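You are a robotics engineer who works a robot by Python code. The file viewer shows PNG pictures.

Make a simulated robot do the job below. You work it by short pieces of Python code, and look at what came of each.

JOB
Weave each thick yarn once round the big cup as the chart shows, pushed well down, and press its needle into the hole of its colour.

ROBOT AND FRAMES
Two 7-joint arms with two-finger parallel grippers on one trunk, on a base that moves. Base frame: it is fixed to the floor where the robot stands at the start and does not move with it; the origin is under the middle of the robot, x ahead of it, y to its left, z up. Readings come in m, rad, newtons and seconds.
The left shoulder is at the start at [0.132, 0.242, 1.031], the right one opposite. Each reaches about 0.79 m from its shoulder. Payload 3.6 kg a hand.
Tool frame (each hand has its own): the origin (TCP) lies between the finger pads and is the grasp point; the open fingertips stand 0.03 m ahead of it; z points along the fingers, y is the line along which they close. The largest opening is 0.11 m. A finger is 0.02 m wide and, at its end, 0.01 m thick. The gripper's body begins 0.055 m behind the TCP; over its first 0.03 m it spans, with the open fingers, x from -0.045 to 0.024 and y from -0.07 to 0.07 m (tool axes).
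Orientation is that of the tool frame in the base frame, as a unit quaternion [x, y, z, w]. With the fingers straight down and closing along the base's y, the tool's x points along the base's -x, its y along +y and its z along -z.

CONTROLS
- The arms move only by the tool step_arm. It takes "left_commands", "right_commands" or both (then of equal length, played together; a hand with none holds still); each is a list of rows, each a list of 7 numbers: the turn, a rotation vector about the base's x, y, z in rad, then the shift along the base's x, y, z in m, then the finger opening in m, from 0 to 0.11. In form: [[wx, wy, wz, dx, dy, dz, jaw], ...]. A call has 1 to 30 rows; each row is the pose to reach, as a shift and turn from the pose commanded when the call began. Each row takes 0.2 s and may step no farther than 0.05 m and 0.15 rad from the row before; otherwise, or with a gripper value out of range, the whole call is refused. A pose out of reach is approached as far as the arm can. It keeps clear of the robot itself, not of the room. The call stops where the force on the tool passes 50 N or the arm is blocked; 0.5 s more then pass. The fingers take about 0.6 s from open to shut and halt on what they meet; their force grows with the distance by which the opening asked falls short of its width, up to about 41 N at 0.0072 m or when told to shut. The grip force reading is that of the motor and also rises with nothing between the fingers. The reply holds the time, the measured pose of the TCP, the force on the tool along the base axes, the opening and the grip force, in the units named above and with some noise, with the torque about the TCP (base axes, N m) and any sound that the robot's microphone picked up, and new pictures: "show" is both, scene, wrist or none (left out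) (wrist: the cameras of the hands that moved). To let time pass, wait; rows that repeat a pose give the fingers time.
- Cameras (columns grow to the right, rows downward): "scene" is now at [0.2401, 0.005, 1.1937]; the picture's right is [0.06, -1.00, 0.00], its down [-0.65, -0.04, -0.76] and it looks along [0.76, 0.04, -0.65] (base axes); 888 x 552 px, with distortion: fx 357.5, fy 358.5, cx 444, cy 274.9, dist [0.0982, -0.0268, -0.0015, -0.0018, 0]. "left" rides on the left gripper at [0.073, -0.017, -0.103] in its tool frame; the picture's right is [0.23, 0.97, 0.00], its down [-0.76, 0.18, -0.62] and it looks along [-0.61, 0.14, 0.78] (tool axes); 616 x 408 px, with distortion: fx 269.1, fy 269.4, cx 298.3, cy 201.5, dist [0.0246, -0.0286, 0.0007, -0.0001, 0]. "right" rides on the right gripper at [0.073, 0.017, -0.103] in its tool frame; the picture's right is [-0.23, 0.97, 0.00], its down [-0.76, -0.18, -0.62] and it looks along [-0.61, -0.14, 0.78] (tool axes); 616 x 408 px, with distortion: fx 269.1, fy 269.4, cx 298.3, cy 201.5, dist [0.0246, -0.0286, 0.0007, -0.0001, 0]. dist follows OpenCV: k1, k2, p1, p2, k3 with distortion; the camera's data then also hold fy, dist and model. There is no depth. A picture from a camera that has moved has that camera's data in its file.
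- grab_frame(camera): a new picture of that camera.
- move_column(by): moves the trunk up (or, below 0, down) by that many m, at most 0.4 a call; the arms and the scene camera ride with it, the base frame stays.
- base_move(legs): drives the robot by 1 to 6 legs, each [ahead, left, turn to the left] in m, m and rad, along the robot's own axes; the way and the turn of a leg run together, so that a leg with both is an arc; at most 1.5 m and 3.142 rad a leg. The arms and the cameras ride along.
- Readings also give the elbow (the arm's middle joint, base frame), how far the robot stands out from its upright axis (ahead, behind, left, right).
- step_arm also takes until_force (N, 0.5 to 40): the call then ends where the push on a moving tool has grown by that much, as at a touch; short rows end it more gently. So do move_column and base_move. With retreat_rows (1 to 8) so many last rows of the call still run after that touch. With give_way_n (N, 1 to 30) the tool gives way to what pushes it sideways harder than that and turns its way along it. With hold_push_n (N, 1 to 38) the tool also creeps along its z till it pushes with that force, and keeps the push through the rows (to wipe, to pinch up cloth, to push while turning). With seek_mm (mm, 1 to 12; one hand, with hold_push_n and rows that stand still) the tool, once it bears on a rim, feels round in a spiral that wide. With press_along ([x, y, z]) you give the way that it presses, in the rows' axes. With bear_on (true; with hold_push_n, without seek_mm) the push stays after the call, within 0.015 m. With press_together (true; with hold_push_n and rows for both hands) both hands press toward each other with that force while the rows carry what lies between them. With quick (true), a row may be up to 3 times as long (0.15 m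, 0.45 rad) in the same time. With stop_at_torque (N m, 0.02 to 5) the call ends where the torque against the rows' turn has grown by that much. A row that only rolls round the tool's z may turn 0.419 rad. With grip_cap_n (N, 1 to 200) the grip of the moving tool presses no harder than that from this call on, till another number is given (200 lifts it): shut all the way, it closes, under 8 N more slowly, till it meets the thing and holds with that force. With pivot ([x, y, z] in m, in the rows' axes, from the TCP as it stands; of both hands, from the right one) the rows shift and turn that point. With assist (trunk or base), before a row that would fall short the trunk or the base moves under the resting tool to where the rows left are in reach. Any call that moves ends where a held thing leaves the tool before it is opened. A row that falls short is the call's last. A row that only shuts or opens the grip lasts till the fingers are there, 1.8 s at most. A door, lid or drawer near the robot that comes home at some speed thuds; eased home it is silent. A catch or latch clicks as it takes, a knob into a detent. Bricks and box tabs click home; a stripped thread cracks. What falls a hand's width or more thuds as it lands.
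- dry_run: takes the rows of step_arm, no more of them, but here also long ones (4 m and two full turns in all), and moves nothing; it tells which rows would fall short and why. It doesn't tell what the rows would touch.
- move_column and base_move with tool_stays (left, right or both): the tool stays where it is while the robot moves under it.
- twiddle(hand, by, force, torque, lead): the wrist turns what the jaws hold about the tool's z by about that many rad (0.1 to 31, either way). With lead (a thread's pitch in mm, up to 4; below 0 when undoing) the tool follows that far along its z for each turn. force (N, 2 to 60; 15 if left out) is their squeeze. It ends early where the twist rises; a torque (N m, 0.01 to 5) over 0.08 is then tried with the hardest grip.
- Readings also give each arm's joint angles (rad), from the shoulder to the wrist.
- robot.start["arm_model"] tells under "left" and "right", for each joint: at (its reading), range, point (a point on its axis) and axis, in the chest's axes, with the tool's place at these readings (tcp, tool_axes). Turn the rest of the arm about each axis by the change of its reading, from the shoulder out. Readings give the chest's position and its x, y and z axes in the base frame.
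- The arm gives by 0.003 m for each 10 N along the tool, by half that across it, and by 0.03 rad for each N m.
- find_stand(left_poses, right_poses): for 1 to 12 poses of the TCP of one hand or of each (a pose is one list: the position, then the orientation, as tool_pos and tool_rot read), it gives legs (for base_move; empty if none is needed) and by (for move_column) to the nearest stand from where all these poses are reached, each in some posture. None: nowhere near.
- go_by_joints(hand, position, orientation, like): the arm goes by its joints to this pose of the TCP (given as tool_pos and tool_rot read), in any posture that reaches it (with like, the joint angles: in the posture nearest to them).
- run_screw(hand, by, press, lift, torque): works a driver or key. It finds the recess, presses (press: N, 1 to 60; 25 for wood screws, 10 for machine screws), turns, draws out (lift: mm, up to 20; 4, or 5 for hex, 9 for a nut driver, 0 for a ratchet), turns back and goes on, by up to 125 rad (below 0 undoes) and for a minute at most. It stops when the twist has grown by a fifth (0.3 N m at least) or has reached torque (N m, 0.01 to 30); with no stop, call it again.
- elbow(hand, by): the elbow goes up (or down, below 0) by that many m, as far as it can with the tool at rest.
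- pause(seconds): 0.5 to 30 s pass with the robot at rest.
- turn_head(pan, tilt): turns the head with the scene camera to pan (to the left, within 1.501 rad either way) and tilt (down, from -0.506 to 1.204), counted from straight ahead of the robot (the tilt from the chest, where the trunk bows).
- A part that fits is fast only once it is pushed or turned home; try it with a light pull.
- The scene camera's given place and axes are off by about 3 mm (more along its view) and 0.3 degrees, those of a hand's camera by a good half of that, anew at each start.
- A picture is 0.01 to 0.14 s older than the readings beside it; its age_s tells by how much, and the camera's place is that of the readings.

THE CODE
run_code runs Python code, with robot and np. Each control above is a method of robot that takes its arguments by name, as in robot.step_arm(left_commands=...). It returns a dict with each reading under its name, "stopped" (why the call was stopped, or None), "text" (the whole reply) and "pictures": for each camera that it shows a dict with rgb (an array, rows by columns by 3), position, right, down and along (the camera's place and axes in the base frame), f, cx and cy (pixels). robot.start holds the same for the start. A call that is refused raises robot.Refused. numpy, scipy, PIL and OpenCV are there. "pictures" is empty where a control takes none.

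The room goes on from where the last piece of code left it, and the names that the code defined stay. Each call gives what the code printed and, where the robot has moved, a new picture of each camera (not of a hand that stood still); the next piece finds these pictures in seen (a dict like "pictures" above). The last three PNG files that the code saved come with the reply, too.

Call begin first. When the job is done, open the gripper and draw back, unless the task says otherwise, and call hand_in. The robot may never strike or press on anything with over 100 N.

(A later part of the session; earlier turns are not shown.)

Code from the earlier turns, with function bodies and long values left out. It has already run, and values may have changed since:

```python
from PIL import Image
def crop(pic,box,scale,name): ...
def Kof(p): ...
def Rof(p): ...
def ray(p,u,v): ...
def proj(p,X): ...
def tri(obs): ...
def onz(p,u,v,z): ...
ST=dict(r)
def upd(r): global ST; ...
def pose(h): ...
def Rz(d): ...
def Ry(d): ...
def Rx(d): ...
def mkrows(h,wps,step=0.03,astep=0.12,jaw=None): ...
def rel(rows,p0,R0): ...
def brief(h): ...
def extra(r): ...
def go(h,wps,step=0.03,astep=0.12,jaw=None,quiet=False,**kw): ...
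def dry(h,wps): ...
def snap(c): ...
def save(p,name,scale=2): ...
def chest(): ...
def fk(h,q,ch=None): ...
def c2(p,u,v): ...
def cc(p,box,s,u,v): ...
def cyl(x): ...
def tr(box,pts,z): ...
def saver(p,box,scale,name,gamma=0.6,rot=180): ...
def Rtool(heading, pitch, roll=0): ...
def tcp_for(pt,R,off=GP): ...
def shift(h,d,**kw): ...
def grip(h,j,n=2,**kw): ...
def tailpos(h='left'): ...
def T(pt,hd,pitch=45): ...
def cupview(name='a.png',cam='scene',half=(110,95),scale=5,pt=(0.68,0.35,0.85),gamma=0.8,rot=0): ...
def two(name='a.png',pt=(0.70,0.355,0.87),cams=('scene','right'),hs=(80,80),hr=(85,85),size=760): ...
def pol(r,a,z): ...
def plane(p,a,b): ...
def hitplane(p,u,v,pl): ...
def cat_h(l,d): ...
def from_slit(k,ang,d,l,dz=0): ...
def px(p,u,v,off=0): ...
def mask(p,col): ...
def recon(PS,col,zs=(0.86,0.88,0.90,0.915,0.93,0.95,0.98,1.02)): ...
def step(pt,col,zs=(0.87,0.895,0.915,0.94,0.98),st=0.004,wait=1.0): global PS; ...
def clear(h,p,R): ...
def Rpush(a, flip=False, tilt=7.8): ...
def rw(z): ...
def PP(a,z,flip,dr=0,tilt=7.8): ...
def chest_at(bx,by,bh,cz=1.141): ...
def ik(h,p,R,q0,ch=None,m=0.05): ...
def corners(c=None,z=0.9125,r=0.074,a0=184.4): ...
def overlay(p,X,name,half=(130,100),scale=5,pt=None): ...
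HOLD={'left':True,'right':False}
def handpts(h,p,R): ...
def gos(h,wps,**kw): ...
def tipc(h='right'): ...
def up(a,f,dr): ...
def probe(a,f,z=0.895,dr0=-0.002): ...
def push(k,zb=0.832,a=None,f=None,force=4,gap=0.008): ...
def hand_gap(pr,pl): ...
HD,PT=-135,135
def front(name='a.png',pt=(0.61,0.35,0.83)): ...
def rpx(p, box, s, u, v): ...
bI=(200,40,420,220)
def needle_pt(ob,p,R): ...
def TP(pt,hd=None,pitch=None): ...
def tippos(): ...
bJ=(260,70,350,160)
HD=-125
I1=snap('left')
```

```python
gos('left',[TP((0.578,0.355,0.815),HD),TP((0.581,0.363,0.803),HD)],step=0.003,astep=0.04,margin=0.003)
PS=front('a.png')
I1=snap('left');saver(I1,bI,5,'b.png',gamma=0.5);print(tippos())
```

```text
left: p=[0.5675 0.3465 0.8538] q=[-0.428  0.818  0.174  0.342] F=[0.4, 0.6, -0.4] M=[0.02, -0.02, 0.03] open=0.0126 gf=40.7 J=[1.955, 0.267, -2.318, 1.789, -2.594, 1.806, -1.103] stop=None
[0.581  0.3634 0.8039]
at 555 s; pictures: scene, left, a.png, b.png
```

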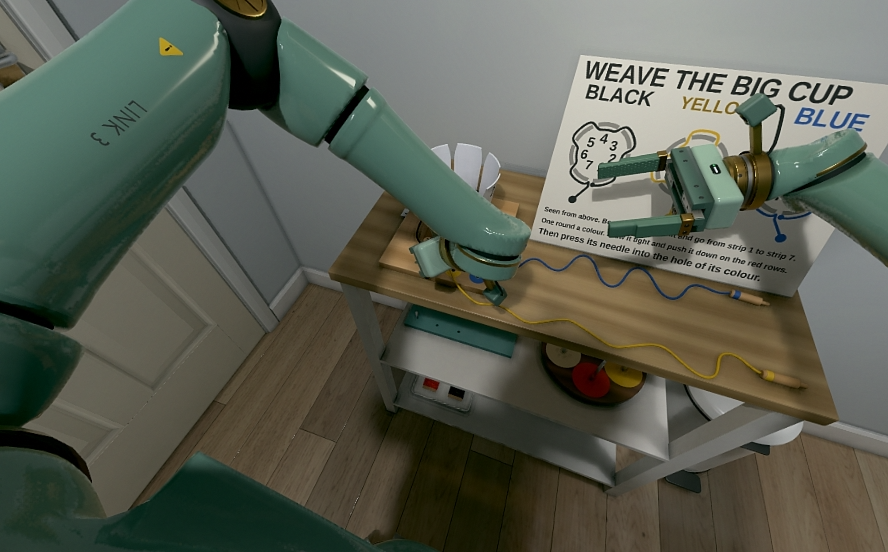

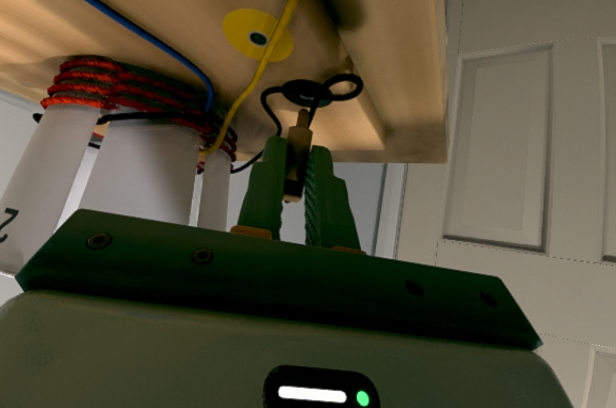

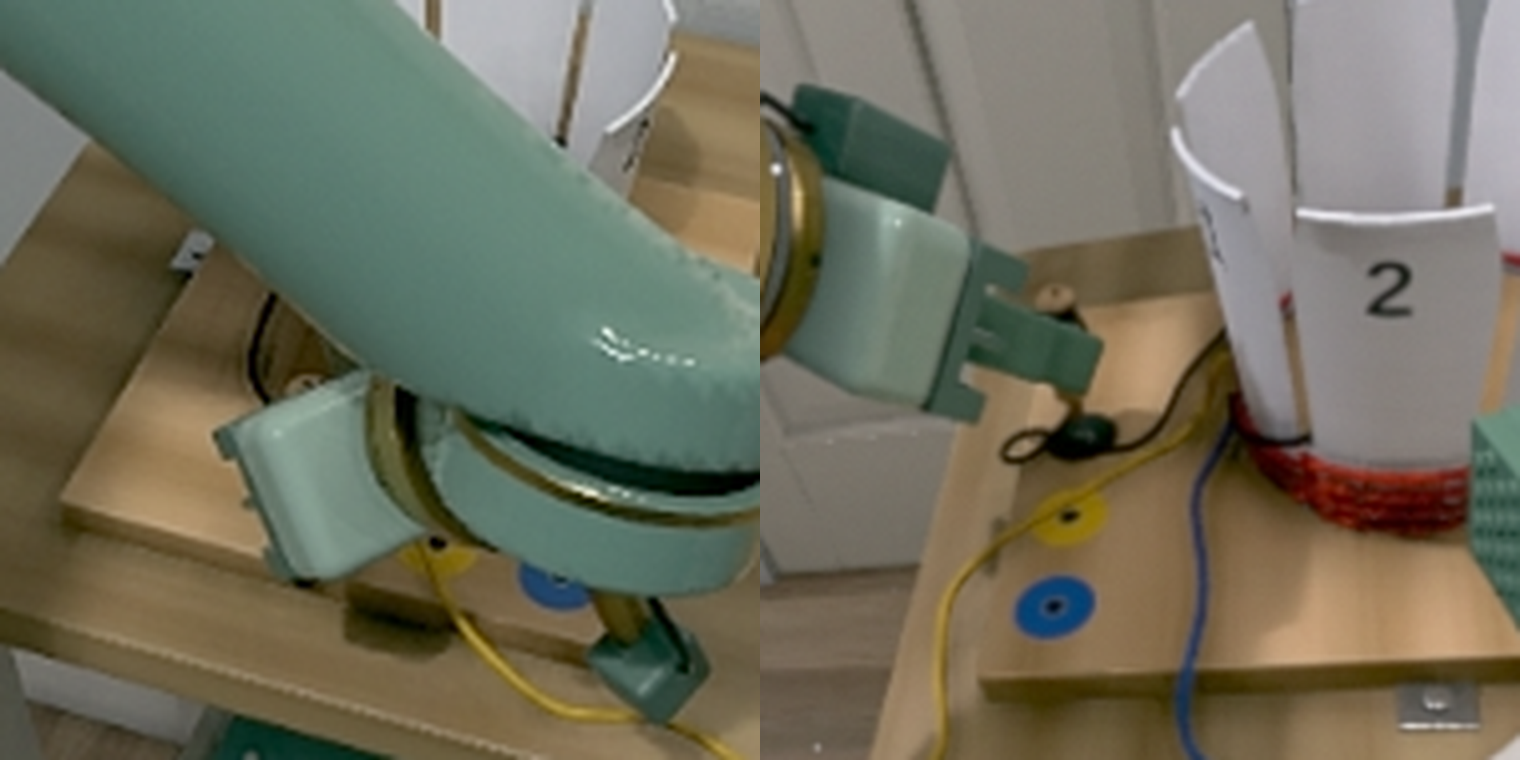

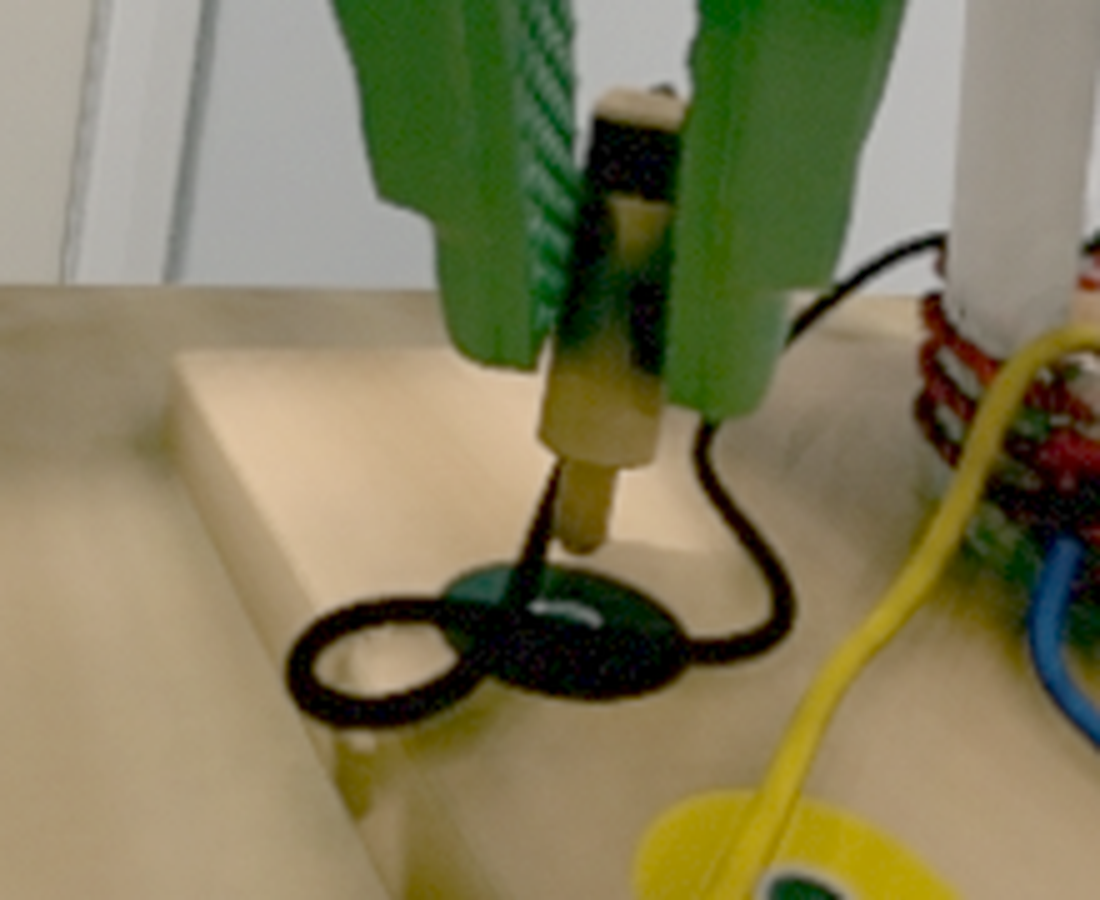

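```python
HD=-125
gos('left',[TP((0.575,0.365,0.87),HD),TP((0.54,0.39,0.87),HD),TP((0.505,0.43,0.83),HD),TP((0.52,0.46,0.82),HD)],step=0.005,astep=0.04,margin=0.005)
PS=front('a.png')
gos('left',[TP((0.56,0.43,0.815),HD),TP((0.578,0.395,0.812),HD),TP((0.581,0.363,0.808),HD)],step=0.004,astep=0.04,margin=0.003)
PS=front('c.png')
I1=snap('left');saver(I1,bI,5,'b.png',gamma=0.5);print(tippos())
```

```text
left: p=[0.5072 0.4442 0.869 ] q=[-0.424  0.821  0.177  0.339] F=[0.2, -0.7, 0.1] M=[0.02, -0.05, -0.02] open=0.0126 gf=41.1 J=[2.087, 0.565, -2.473, 2.145, -2.751, 1.805, -1.04] stop=None
left: p=[0.5666 0.3442 0.8586] q=[-0.426  0.821  0.178  0.337] F=[1.2, 0.6, -0.3] M=[0.03, -0.01, 0.01] open=0.0126 gf=41.0 J=[1.95, 0.271, -2.3, 1.782, -2.592, 1.824, -1.136] stop=None
[0.5794 0.3612 0.8085]
at 572 s; pictures: scene, left, a.png, c.png, b.png
```

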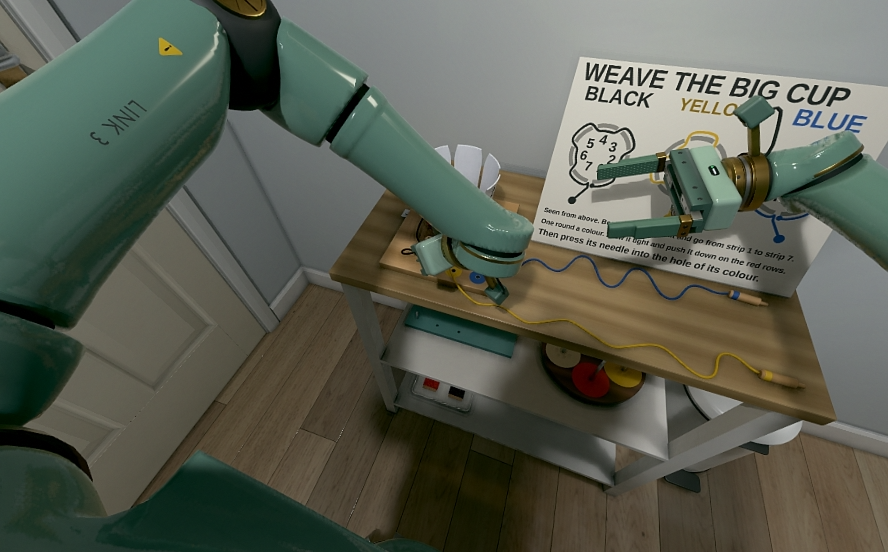

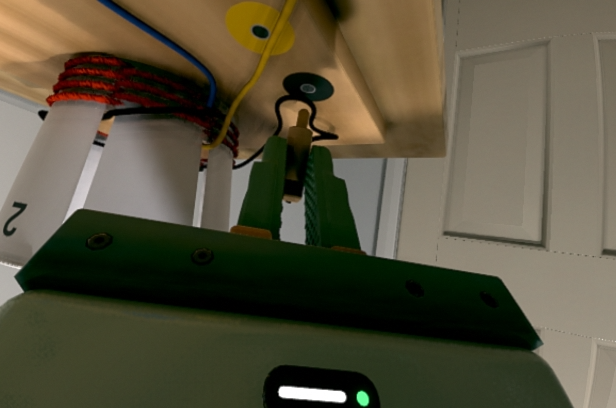

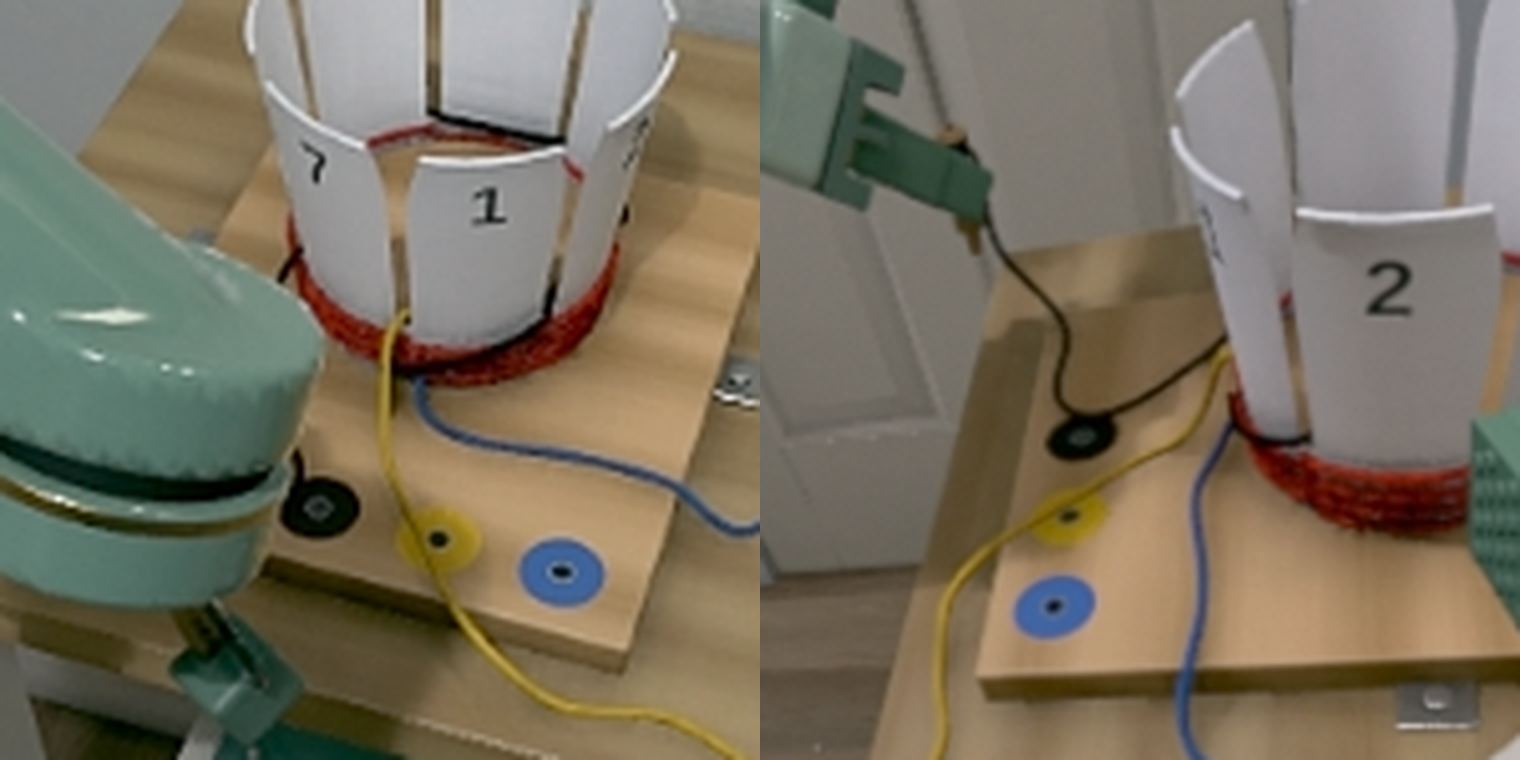

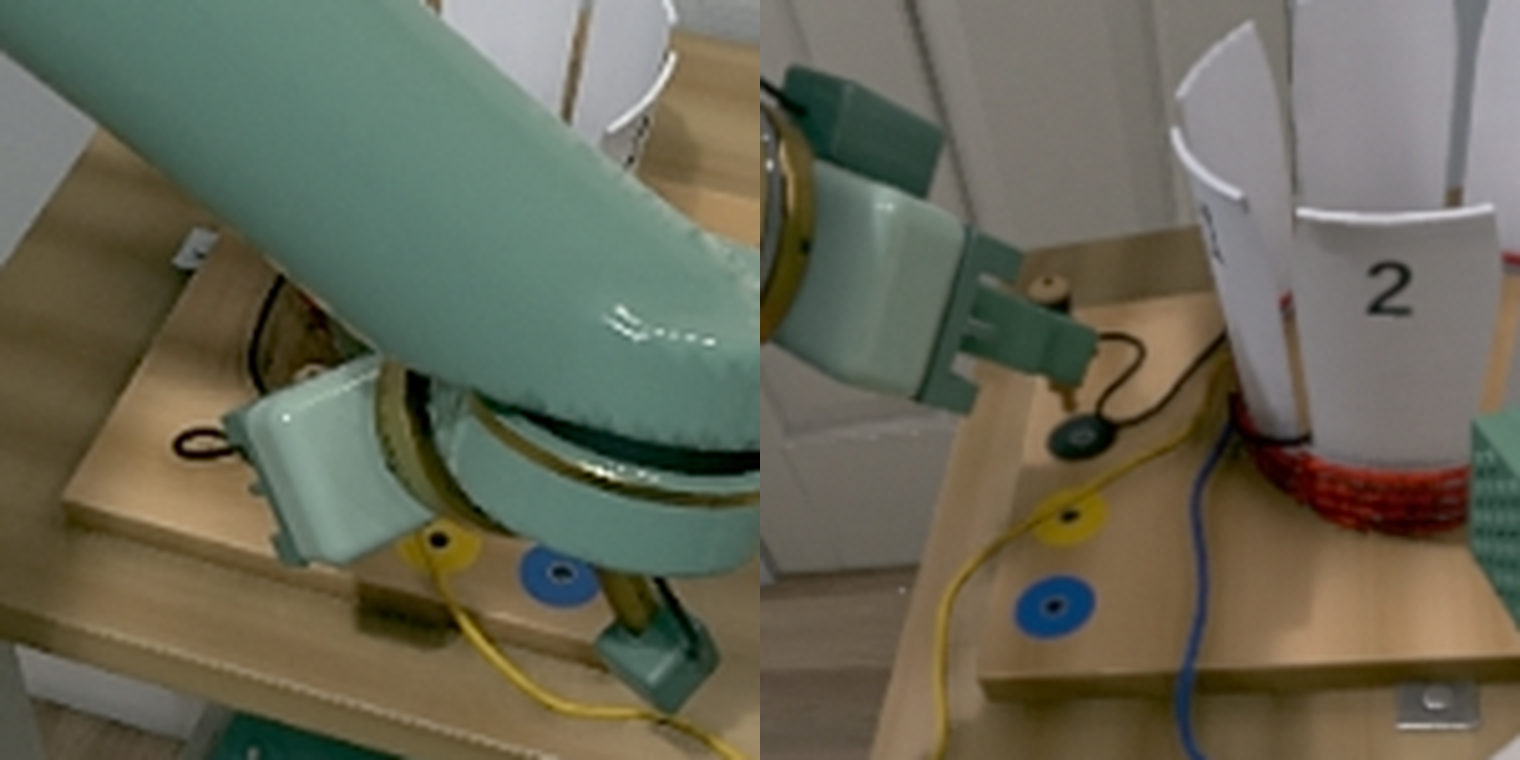

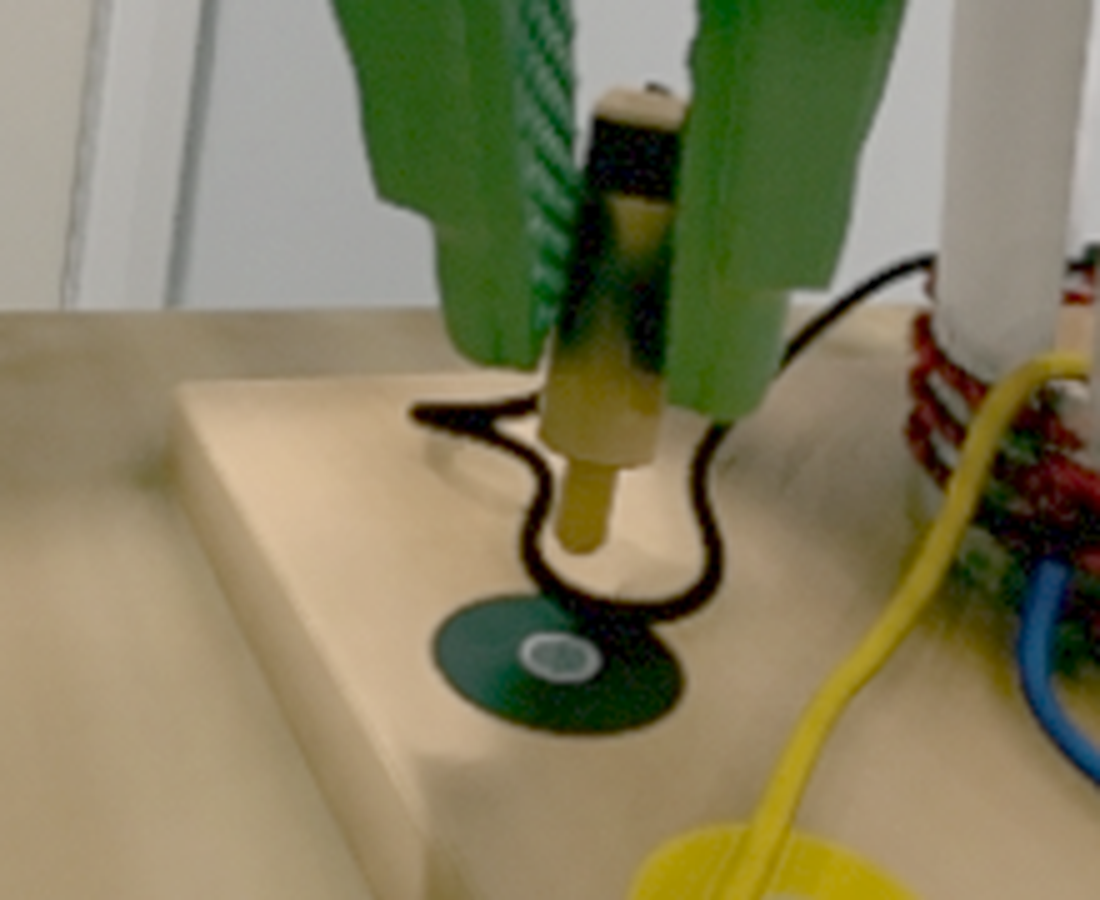

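```python
print(onz(*rpx(I1,bI,5,560,657),0.795))
go('left',[TP((0.5810,0.3625,0.798))],step=0.003,quiet=True)
I1=snap('left');saver(I1,bJ,11,'a.png',gamma=0.5)
go('left',[TP((0.5810,0.3625,0.780))],step=0.001,until_force=4);print(tippos())
I2=snap('left');saver(I2,bJ,11,'b.png',gamma=0.5)
```

```text
[0.5811 0.3649 0.795 ]
["stopped in row 10 (left hand): the force on the tool changed by as much as was asked; the commanded pose now lies on the row's line, as far along as the tool got"]
left: p=[0.5679 0.3463 0.8389] q=[-0.426  0.819  0.177  0.342] F=[1.4, 0.2, -1.6] M=[0.02, -0.02, 0.03] open=0.0126 gf=41.5 J=[1.904, 0.258, -2.32, 1.751, -2.62, 1.805, -1.103] stop=stopped in row 10 (left hand): the force on the tool changed by as much as was asked; the commanded pose now lies on the row's line, as far along as the tool got
[0.5812 0.3634 0.789 ]
at 576 s; pictures: scene, left, a.png, b.png
```

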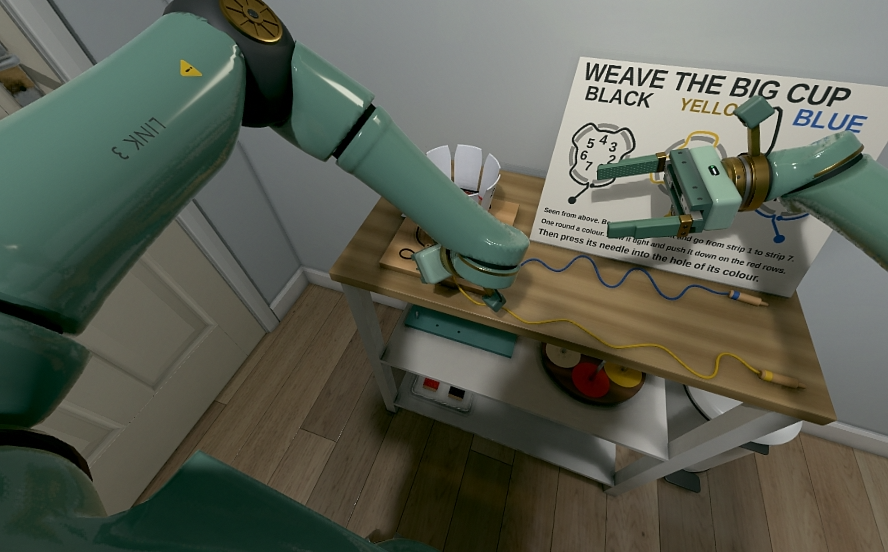

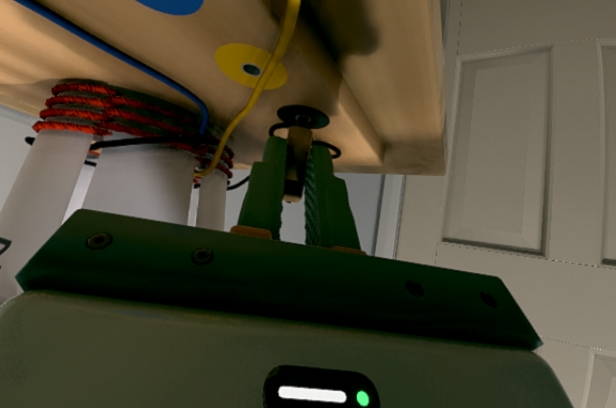

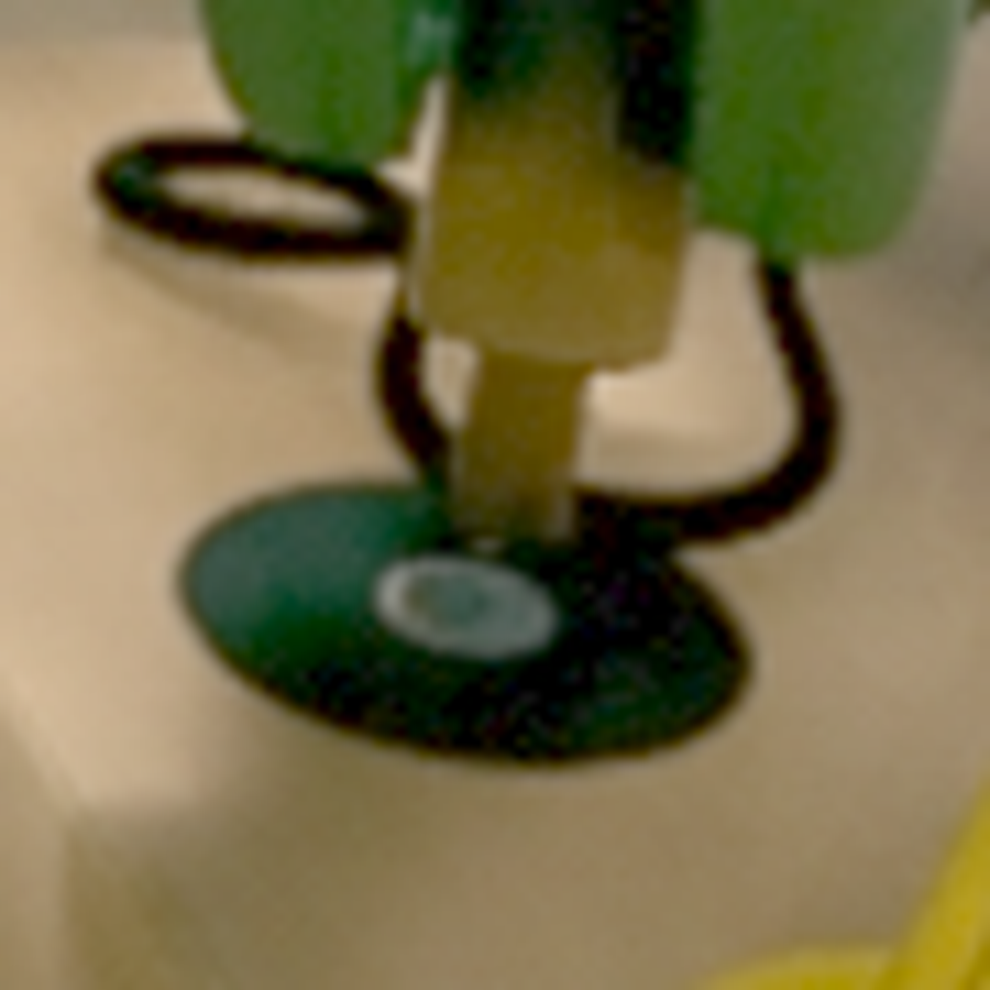

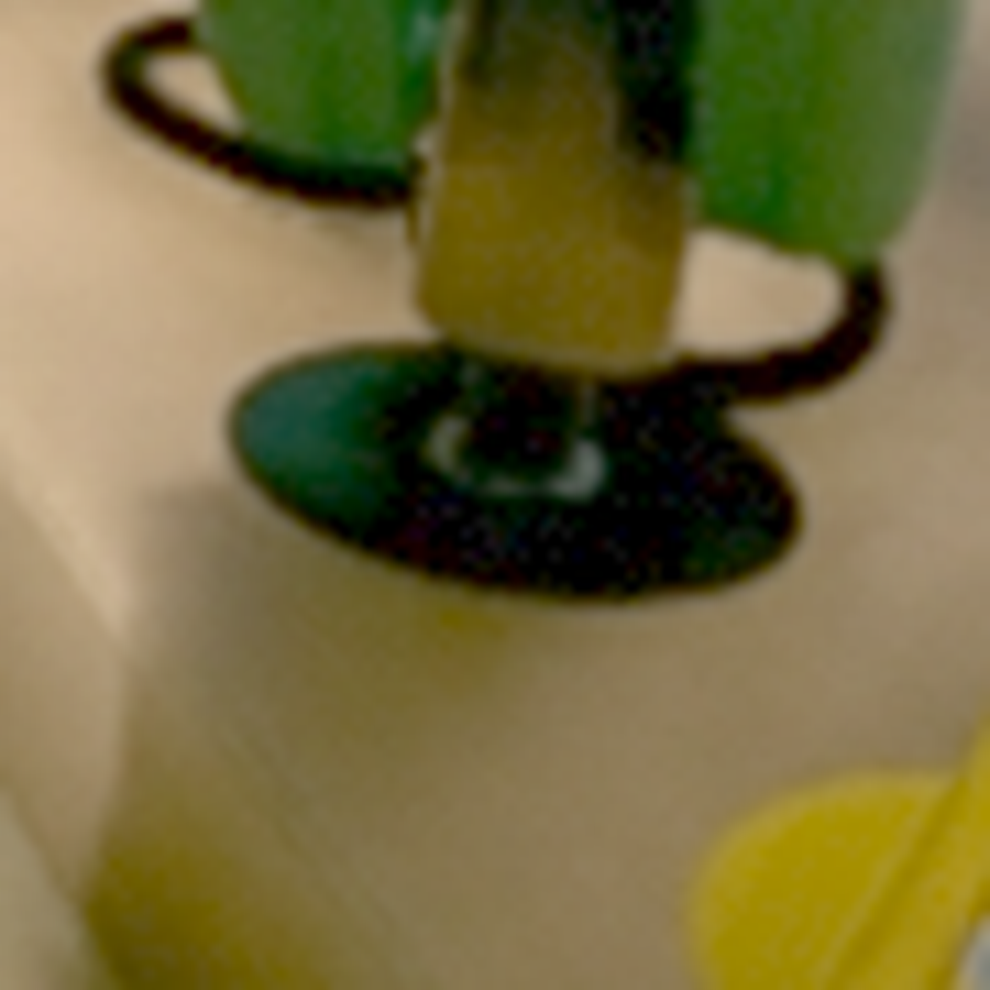

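```python
import inspect
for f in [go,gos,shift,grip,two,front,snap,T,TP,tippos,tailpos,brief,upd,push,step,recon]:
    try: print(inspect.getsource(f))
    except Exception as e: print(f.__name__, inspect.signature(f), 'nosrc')
r=robot.pause(seconds=0.5); upd(r); print(r['text'][:1500])
print(tippos(), HD, PT)
two('a')
```

```text
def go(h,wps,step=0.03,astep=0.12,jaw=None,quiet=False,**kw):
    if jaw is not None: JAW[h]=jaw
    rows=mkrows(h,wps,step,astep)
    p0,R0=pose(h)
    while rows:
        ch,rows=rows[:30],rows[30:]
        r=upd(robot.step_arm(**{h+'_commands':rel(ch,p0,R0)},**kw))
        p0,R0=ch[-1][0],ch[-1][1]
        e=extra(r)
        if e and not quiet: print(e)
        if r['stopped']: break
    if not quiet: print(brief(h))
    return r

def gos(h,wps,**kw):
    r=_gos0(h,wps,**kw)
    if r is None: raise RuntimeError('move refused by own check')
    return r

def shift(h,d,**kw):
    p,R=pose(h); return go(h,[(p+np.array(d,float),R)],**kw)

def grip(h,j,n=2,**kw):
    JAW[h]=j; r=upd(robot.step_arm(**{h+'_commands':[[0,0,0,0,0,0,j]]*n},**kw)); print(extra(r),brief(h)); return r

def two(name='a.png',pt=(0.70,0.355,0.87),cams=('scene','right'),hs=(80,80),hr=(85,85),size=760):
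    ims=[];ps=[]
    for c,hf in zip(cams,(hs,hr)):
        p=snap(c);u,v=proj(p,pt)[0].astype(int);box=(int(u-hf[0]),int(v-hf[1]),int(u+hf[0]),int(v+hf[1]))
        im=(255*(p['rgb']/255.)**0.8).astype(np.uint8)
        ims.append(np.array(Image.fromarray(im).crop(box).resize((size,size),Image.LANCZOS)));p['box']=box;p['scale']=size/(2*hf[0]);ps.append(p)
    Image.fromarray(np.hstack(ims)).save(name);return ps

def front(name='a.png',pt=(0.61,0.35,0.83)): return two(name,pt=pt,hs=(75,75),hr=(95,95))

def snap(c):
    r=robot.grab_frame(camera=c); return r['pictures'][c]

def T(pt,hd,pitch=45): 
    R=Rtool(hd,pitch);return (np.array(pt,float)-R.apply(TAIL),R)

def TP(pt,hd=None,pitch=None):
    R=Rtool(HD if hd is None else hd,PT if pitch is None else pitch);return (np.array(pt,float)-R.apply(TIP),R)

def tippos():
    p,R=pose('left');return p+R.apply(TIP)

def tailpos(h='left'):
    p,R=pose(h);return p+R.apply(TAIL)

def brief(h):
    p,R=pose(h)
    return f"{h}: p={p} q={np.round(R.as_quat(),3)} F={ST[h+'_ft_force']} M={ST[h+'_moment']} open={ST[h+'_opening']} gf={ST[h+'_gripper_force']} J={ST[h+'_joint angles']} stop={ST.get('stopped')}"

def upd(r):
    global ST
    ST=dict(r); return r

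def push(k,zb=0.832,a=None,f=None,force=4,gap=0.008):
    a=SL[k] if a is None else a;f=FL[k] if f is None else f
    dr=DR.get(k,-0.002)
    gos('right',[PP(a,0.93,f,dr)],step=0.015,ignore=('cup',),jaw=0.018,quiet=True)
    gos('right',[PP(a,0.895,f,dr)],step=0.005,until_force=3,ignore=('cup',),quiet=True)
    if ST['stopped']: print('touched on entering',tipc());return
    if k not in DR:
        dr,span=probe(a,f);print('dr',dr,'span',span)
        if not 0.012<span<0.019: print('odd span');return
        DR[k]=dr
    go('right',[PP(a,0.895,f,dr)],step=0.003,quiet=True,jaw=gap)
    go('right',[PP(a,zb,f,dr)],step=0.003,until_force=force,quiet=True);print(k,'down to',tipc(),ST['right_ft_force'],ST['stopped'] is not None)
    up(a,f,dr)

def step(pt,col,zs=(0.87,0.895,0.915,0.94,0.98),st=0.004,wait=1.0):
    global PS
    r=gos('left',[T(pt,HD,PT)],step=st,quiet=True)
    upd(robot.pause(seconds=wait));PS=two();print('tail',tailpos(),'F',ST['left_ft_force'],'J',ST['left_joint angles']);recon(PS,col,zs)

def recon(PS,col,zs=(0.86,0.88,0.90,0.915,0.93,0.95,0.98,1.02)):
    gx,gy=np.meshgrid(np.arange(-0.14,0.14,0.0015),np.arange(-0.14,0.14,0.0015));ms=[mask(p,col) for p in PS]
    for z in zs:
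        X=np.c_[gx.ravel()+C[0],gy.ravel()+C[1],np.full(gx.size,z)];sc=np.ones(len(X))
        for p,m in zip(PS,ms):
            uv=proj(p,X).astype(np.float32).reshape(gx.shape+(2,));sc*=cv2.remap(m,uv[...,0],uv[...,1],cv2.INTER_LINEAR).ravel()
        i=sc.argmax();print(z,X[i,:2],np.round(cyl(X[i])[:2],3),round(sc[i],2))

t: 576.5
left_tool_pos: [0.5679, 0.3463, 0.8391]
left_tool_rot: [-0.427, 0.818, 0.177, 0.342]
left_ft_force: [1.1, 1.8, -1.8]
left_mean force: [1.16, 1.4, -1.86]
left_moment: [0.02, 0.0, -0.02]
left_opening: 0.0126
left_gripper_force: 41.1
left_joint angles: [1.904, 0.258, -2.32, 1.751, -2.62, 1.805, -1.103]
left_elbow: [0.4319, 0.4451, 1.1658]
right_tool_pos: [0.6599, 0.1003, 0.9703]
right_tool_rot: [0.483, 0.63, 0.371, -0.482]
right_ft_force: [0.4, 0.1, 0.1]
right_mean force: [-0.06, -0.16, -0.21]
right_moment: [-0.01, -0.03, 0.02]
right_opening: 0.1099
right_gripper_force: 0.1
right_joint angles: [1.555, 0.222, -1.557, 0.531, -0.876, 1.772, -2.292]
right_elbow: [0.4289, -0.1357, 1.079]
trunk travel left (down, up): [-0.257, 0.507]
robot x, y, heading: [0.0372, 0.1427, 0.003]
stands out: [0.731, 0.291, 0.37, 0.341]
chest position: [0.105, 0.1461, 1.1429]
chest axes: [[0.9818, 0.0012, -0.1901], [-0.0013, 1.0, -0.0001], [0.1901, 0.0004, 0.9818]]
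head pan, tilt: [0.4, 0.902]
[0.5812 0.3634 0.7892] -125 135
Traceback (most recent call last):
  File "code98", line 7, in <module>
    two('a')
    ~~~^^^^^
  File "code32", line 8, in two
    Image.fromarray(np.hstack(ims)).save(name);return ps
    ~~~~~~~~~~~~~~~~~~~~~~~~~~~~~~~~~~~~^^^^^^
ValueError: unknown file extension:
at 577 s; pictures: scene
```

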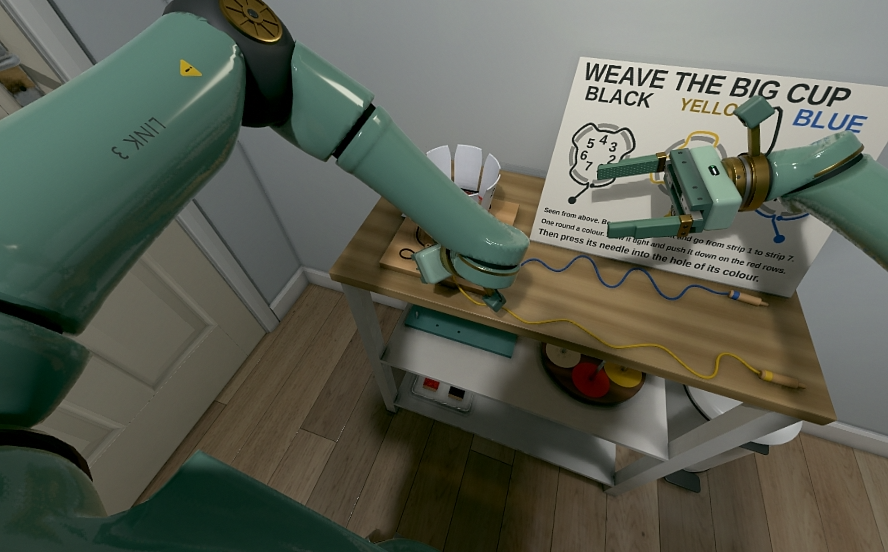

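```python
pl=snap('left');pr=snap('right')
Image.fromarray(pl['rgb']).resize((1232,816),Image.LANCZOS).save('a.png')
u,v=proj(pr,(0.581,0.363,0.81))[0].astype(int);print(u,v)
Image.fromarray(pr['rgb']).crop((u-70,v-60,u+70,v+60)).resize((980,840),Image.LANCZOS).save('b.png')
```

```text
306 116
at 577 s; pictures: a.png, b.png
```

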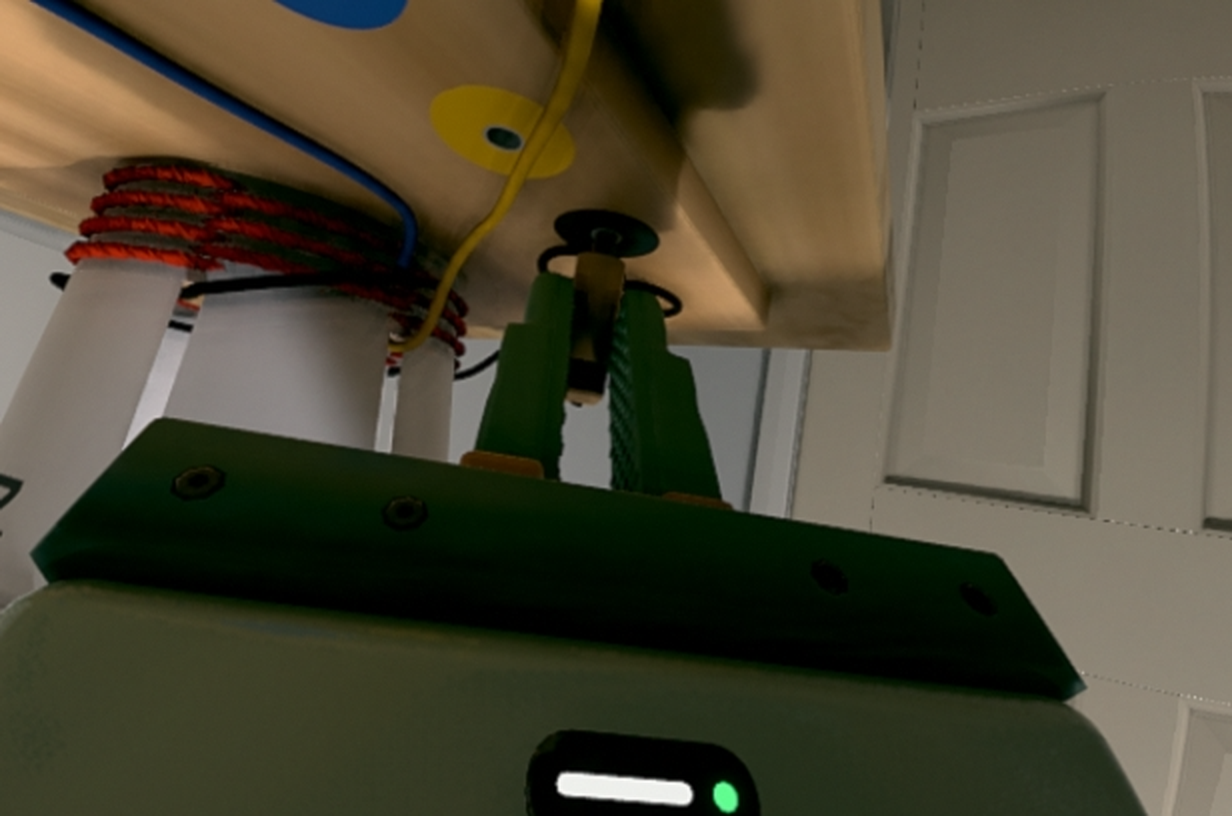

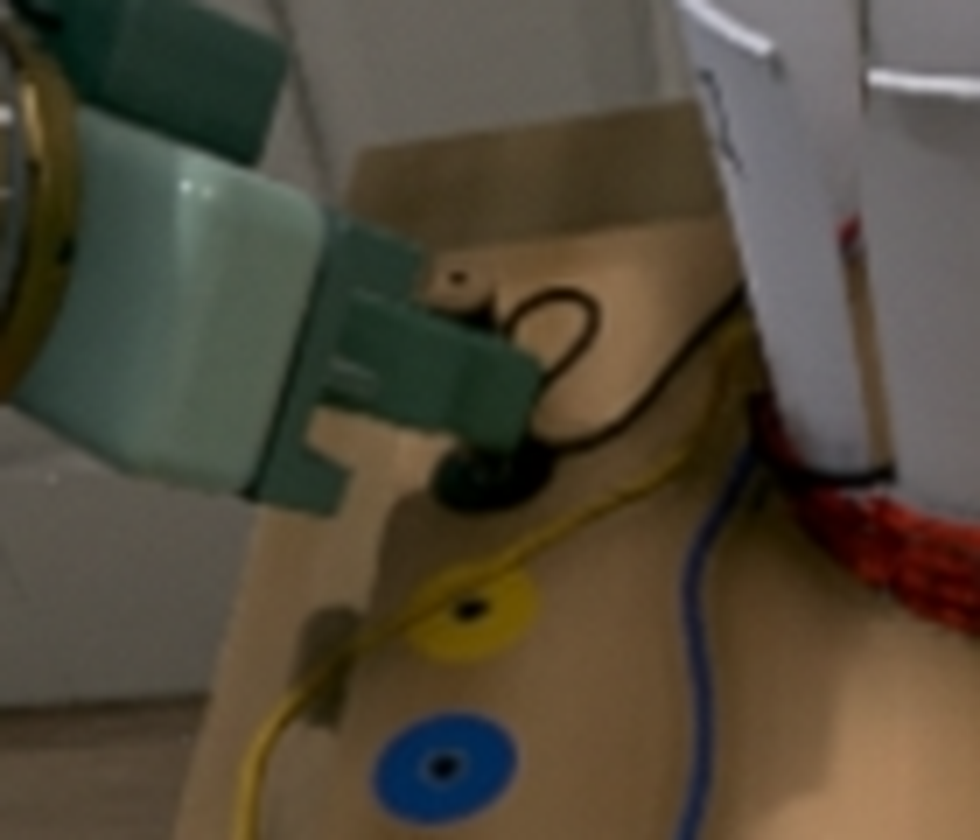

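```python
for i in range(6):
    r=shift('left',(0,0,-0.0015),step=0.001,quiet=True)
    print(extra(r));upd(robot.pause(seconds=0.5));print(tippos(),ST['left_mean force'],ST['left_moment'])
    if ST['left_mean force'][2]>18: break
pl=snap('left');saver(pl,(230,60,380,220),6,'a.png')
```

```text
[]
[0.5811 0.3633 0.789 ] [0.53, 1.27, 1.44] [0.07, -0.1, -0.01]
[]
[0.5826 0.365  0.7899] [0.47, 2.7, 2.91] [0.22, -0.02, 0.05]
[]
[0.5817 0.3651 0.7869] [0.64, 2.32, 4.68] [0.18, -0.08, -0.01]
[]
[0.5827 0.3643 0.7863] [0.16, 2.17, 6.21] [0.21, -0.08, 0.01]
[]
[0.5815 0.3626 0.7853] [0.34, 2.5, 5.06] [0.18, -0.06, 0.02]
['heard: snap']
[0.5806 0.364  0.7826] [-1.17, 1.07, 5.42] [0.18, -0.05, 0.02]
at 584 s; pictures: scene, left, a.png
```

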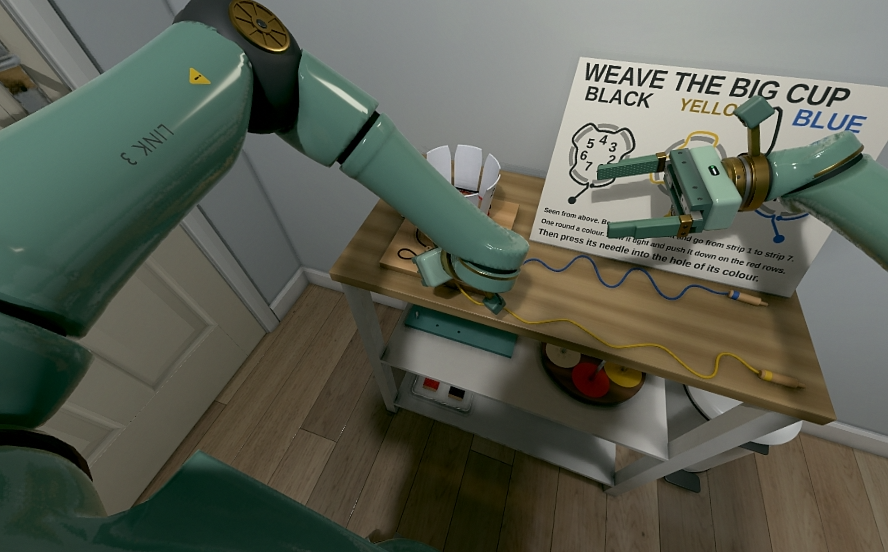

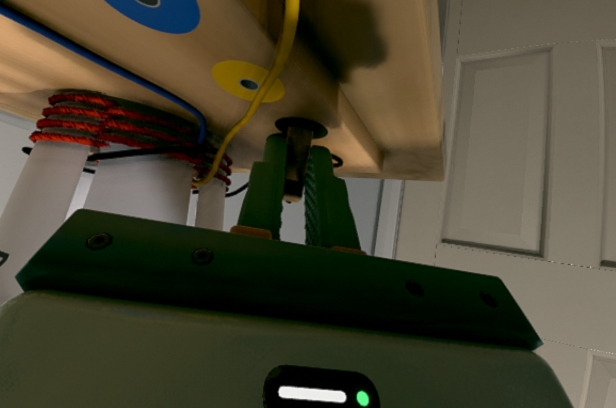

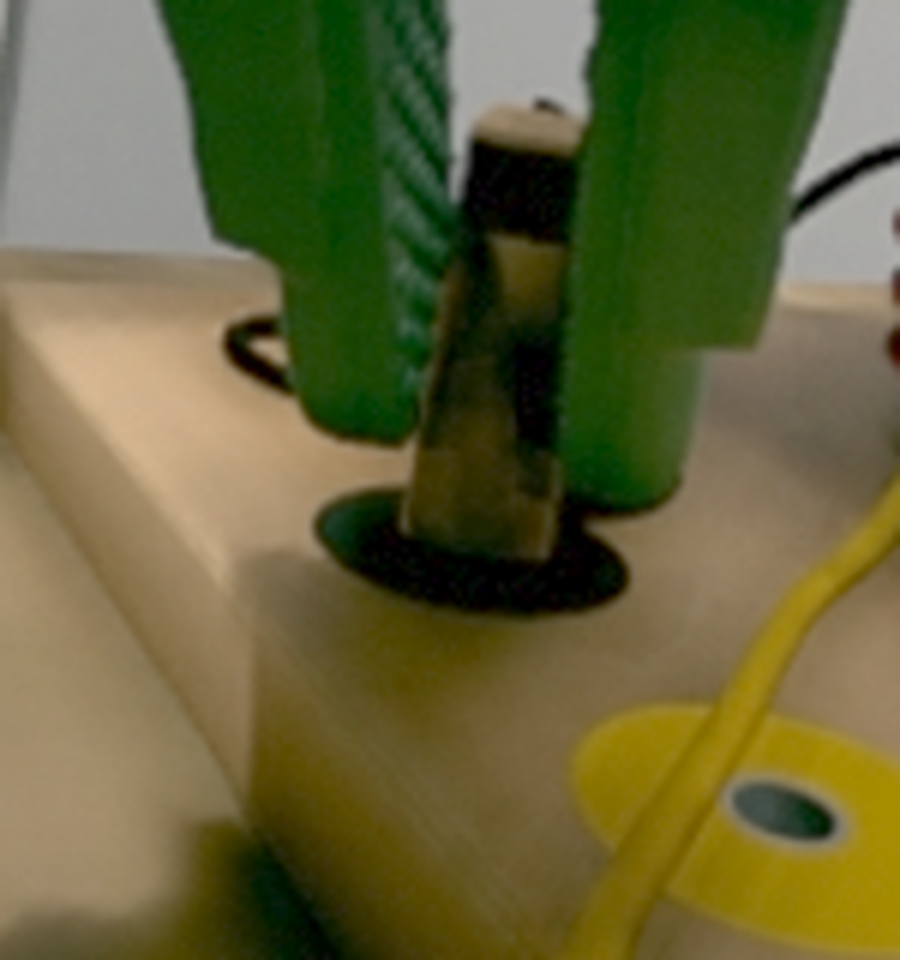

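```python
for i in range(3):
    r=shift('left',(0,0,-0.0012),step=0.001,quiet=True)
    print(extra(r));upd(robot.pause(seconds=0.5));print(tippos(),ST['left_mean force'],ST['left_moment'])
    if ST['left_mean force'][2]>12: break
for i in range(6):
    r=shift('left',(0,0,0.0012),step=0.001,quiet=True)
    print(extra(r));upd(robot.pause(seconds=0.5));print('up',tippos(),ST['left_mean force'],ST['left_moment'])
    if ST['left_mean force'][2]<-1.0: break
pl=snap('left');saver(pl,(230,60,380,220),6,'a.png')
```

```text
[]
[0.5813 0.3632 0.7824] [-1.9, 3.15, 5.63] [0.26, -0.03, 0.09]
[]
[0.5813 0.3632 0.7823] [-1.71, 2.28, 7.84] [0.23, -0.01, 0.05]
[]
[0.5814 0.3633 0.7823] [-1.47, 1.89, 12.64] [0.34, -0.11, 0.07]
[]
up [0.5813 0.3632 0.7823] [-1.83, 2.89, 9.42] [0.34, -0.08, 0.05]
[]
up [0.5814 0.3632 0.7823] [-1.41, 1.71, 6.64] [0.33, -0.04, 0.04]
[]
up [0.5814 0.3633 0.7824] [-2.2, 2.89, 1.88] [0.24, 0.02, 0.08]
[]
up [0.5812 0.3631 0.7824] [-1.55, 0.71, -1.62] [0.09, 0.07, 0.05]
at 591 s; pictures: scene, a.png
```

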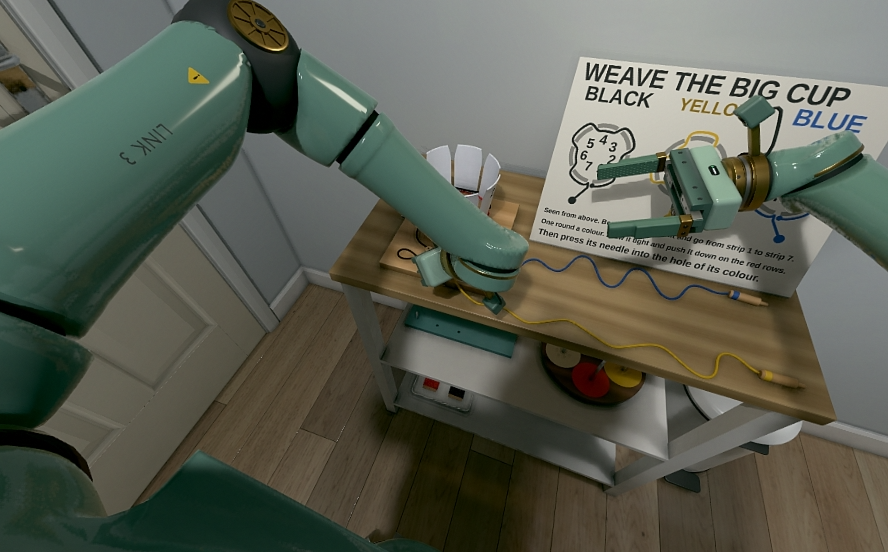

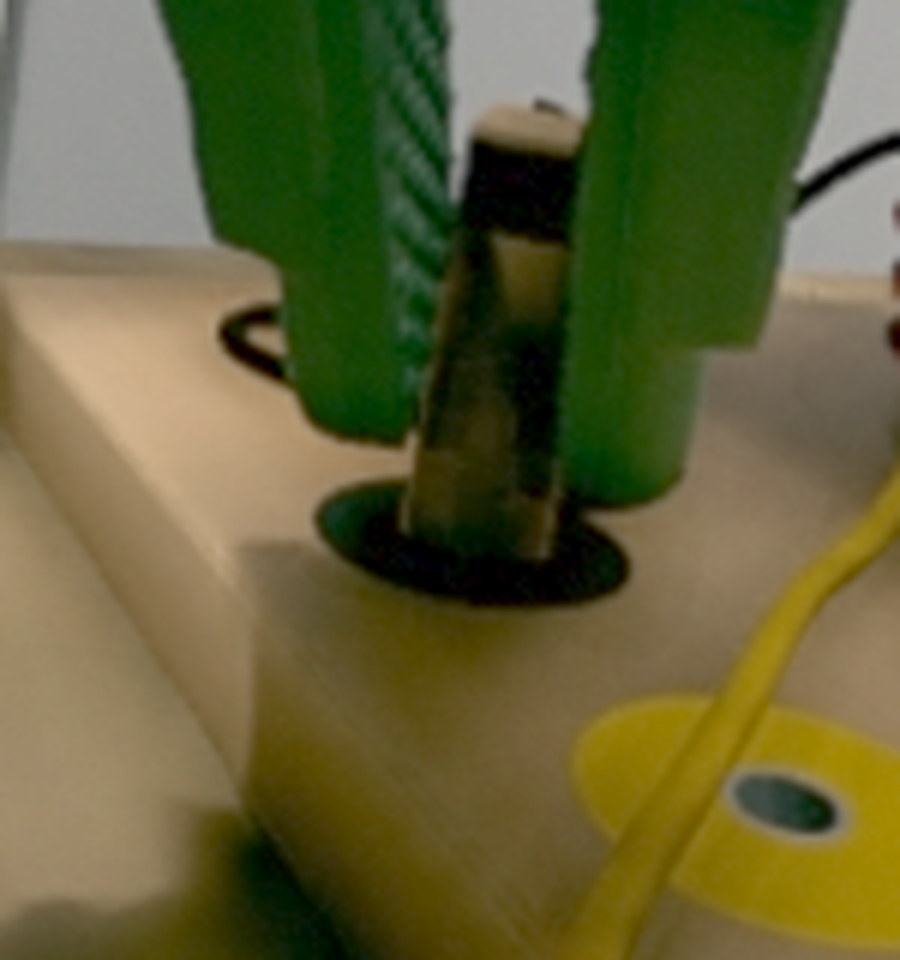

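```python
shift('left',(0,0,-0.0006),step=0.001,quiet=True)
grip('left',0.026,4)
p,R=pose('left');z=R.apply([0,0,1]);print(z)
go('left',[(p-0.05*z,R)],step=0.005)
pl=snap('left');saver(pl,(150,40,450,260),4,'a.png')
print(HOLD)
```

```text
[] left: p=[0.5666 0.3476 0.8337] q=[-0.428  0.819  0.176  0.34 ] F=[-1.1, 0.0, 0.5] M=[0.01, -0.01, -0.02] open=0.0257 gf=0.1 J=[1.888, 0.253, -2.321, 1.738, -2.621, 1.794, -1.094] stop=None
[ 0.4061  0.579  -0.707 ]
left: p=[0.5491 0.3184 0.8664] q=[-0.427  0.819  0.176  0.34 ] F=[0.6, -0.6, 0.3] M=[0.03, -0.02, -0.01] open=0.0257 gf=0.0 J=[1.969, 0.202, -2.283, 1.822, -2.562, 1.881, -1.089] stop=None
{'left': True, 'right': False}
at 595 s; pictures: scene, left, a.png
```

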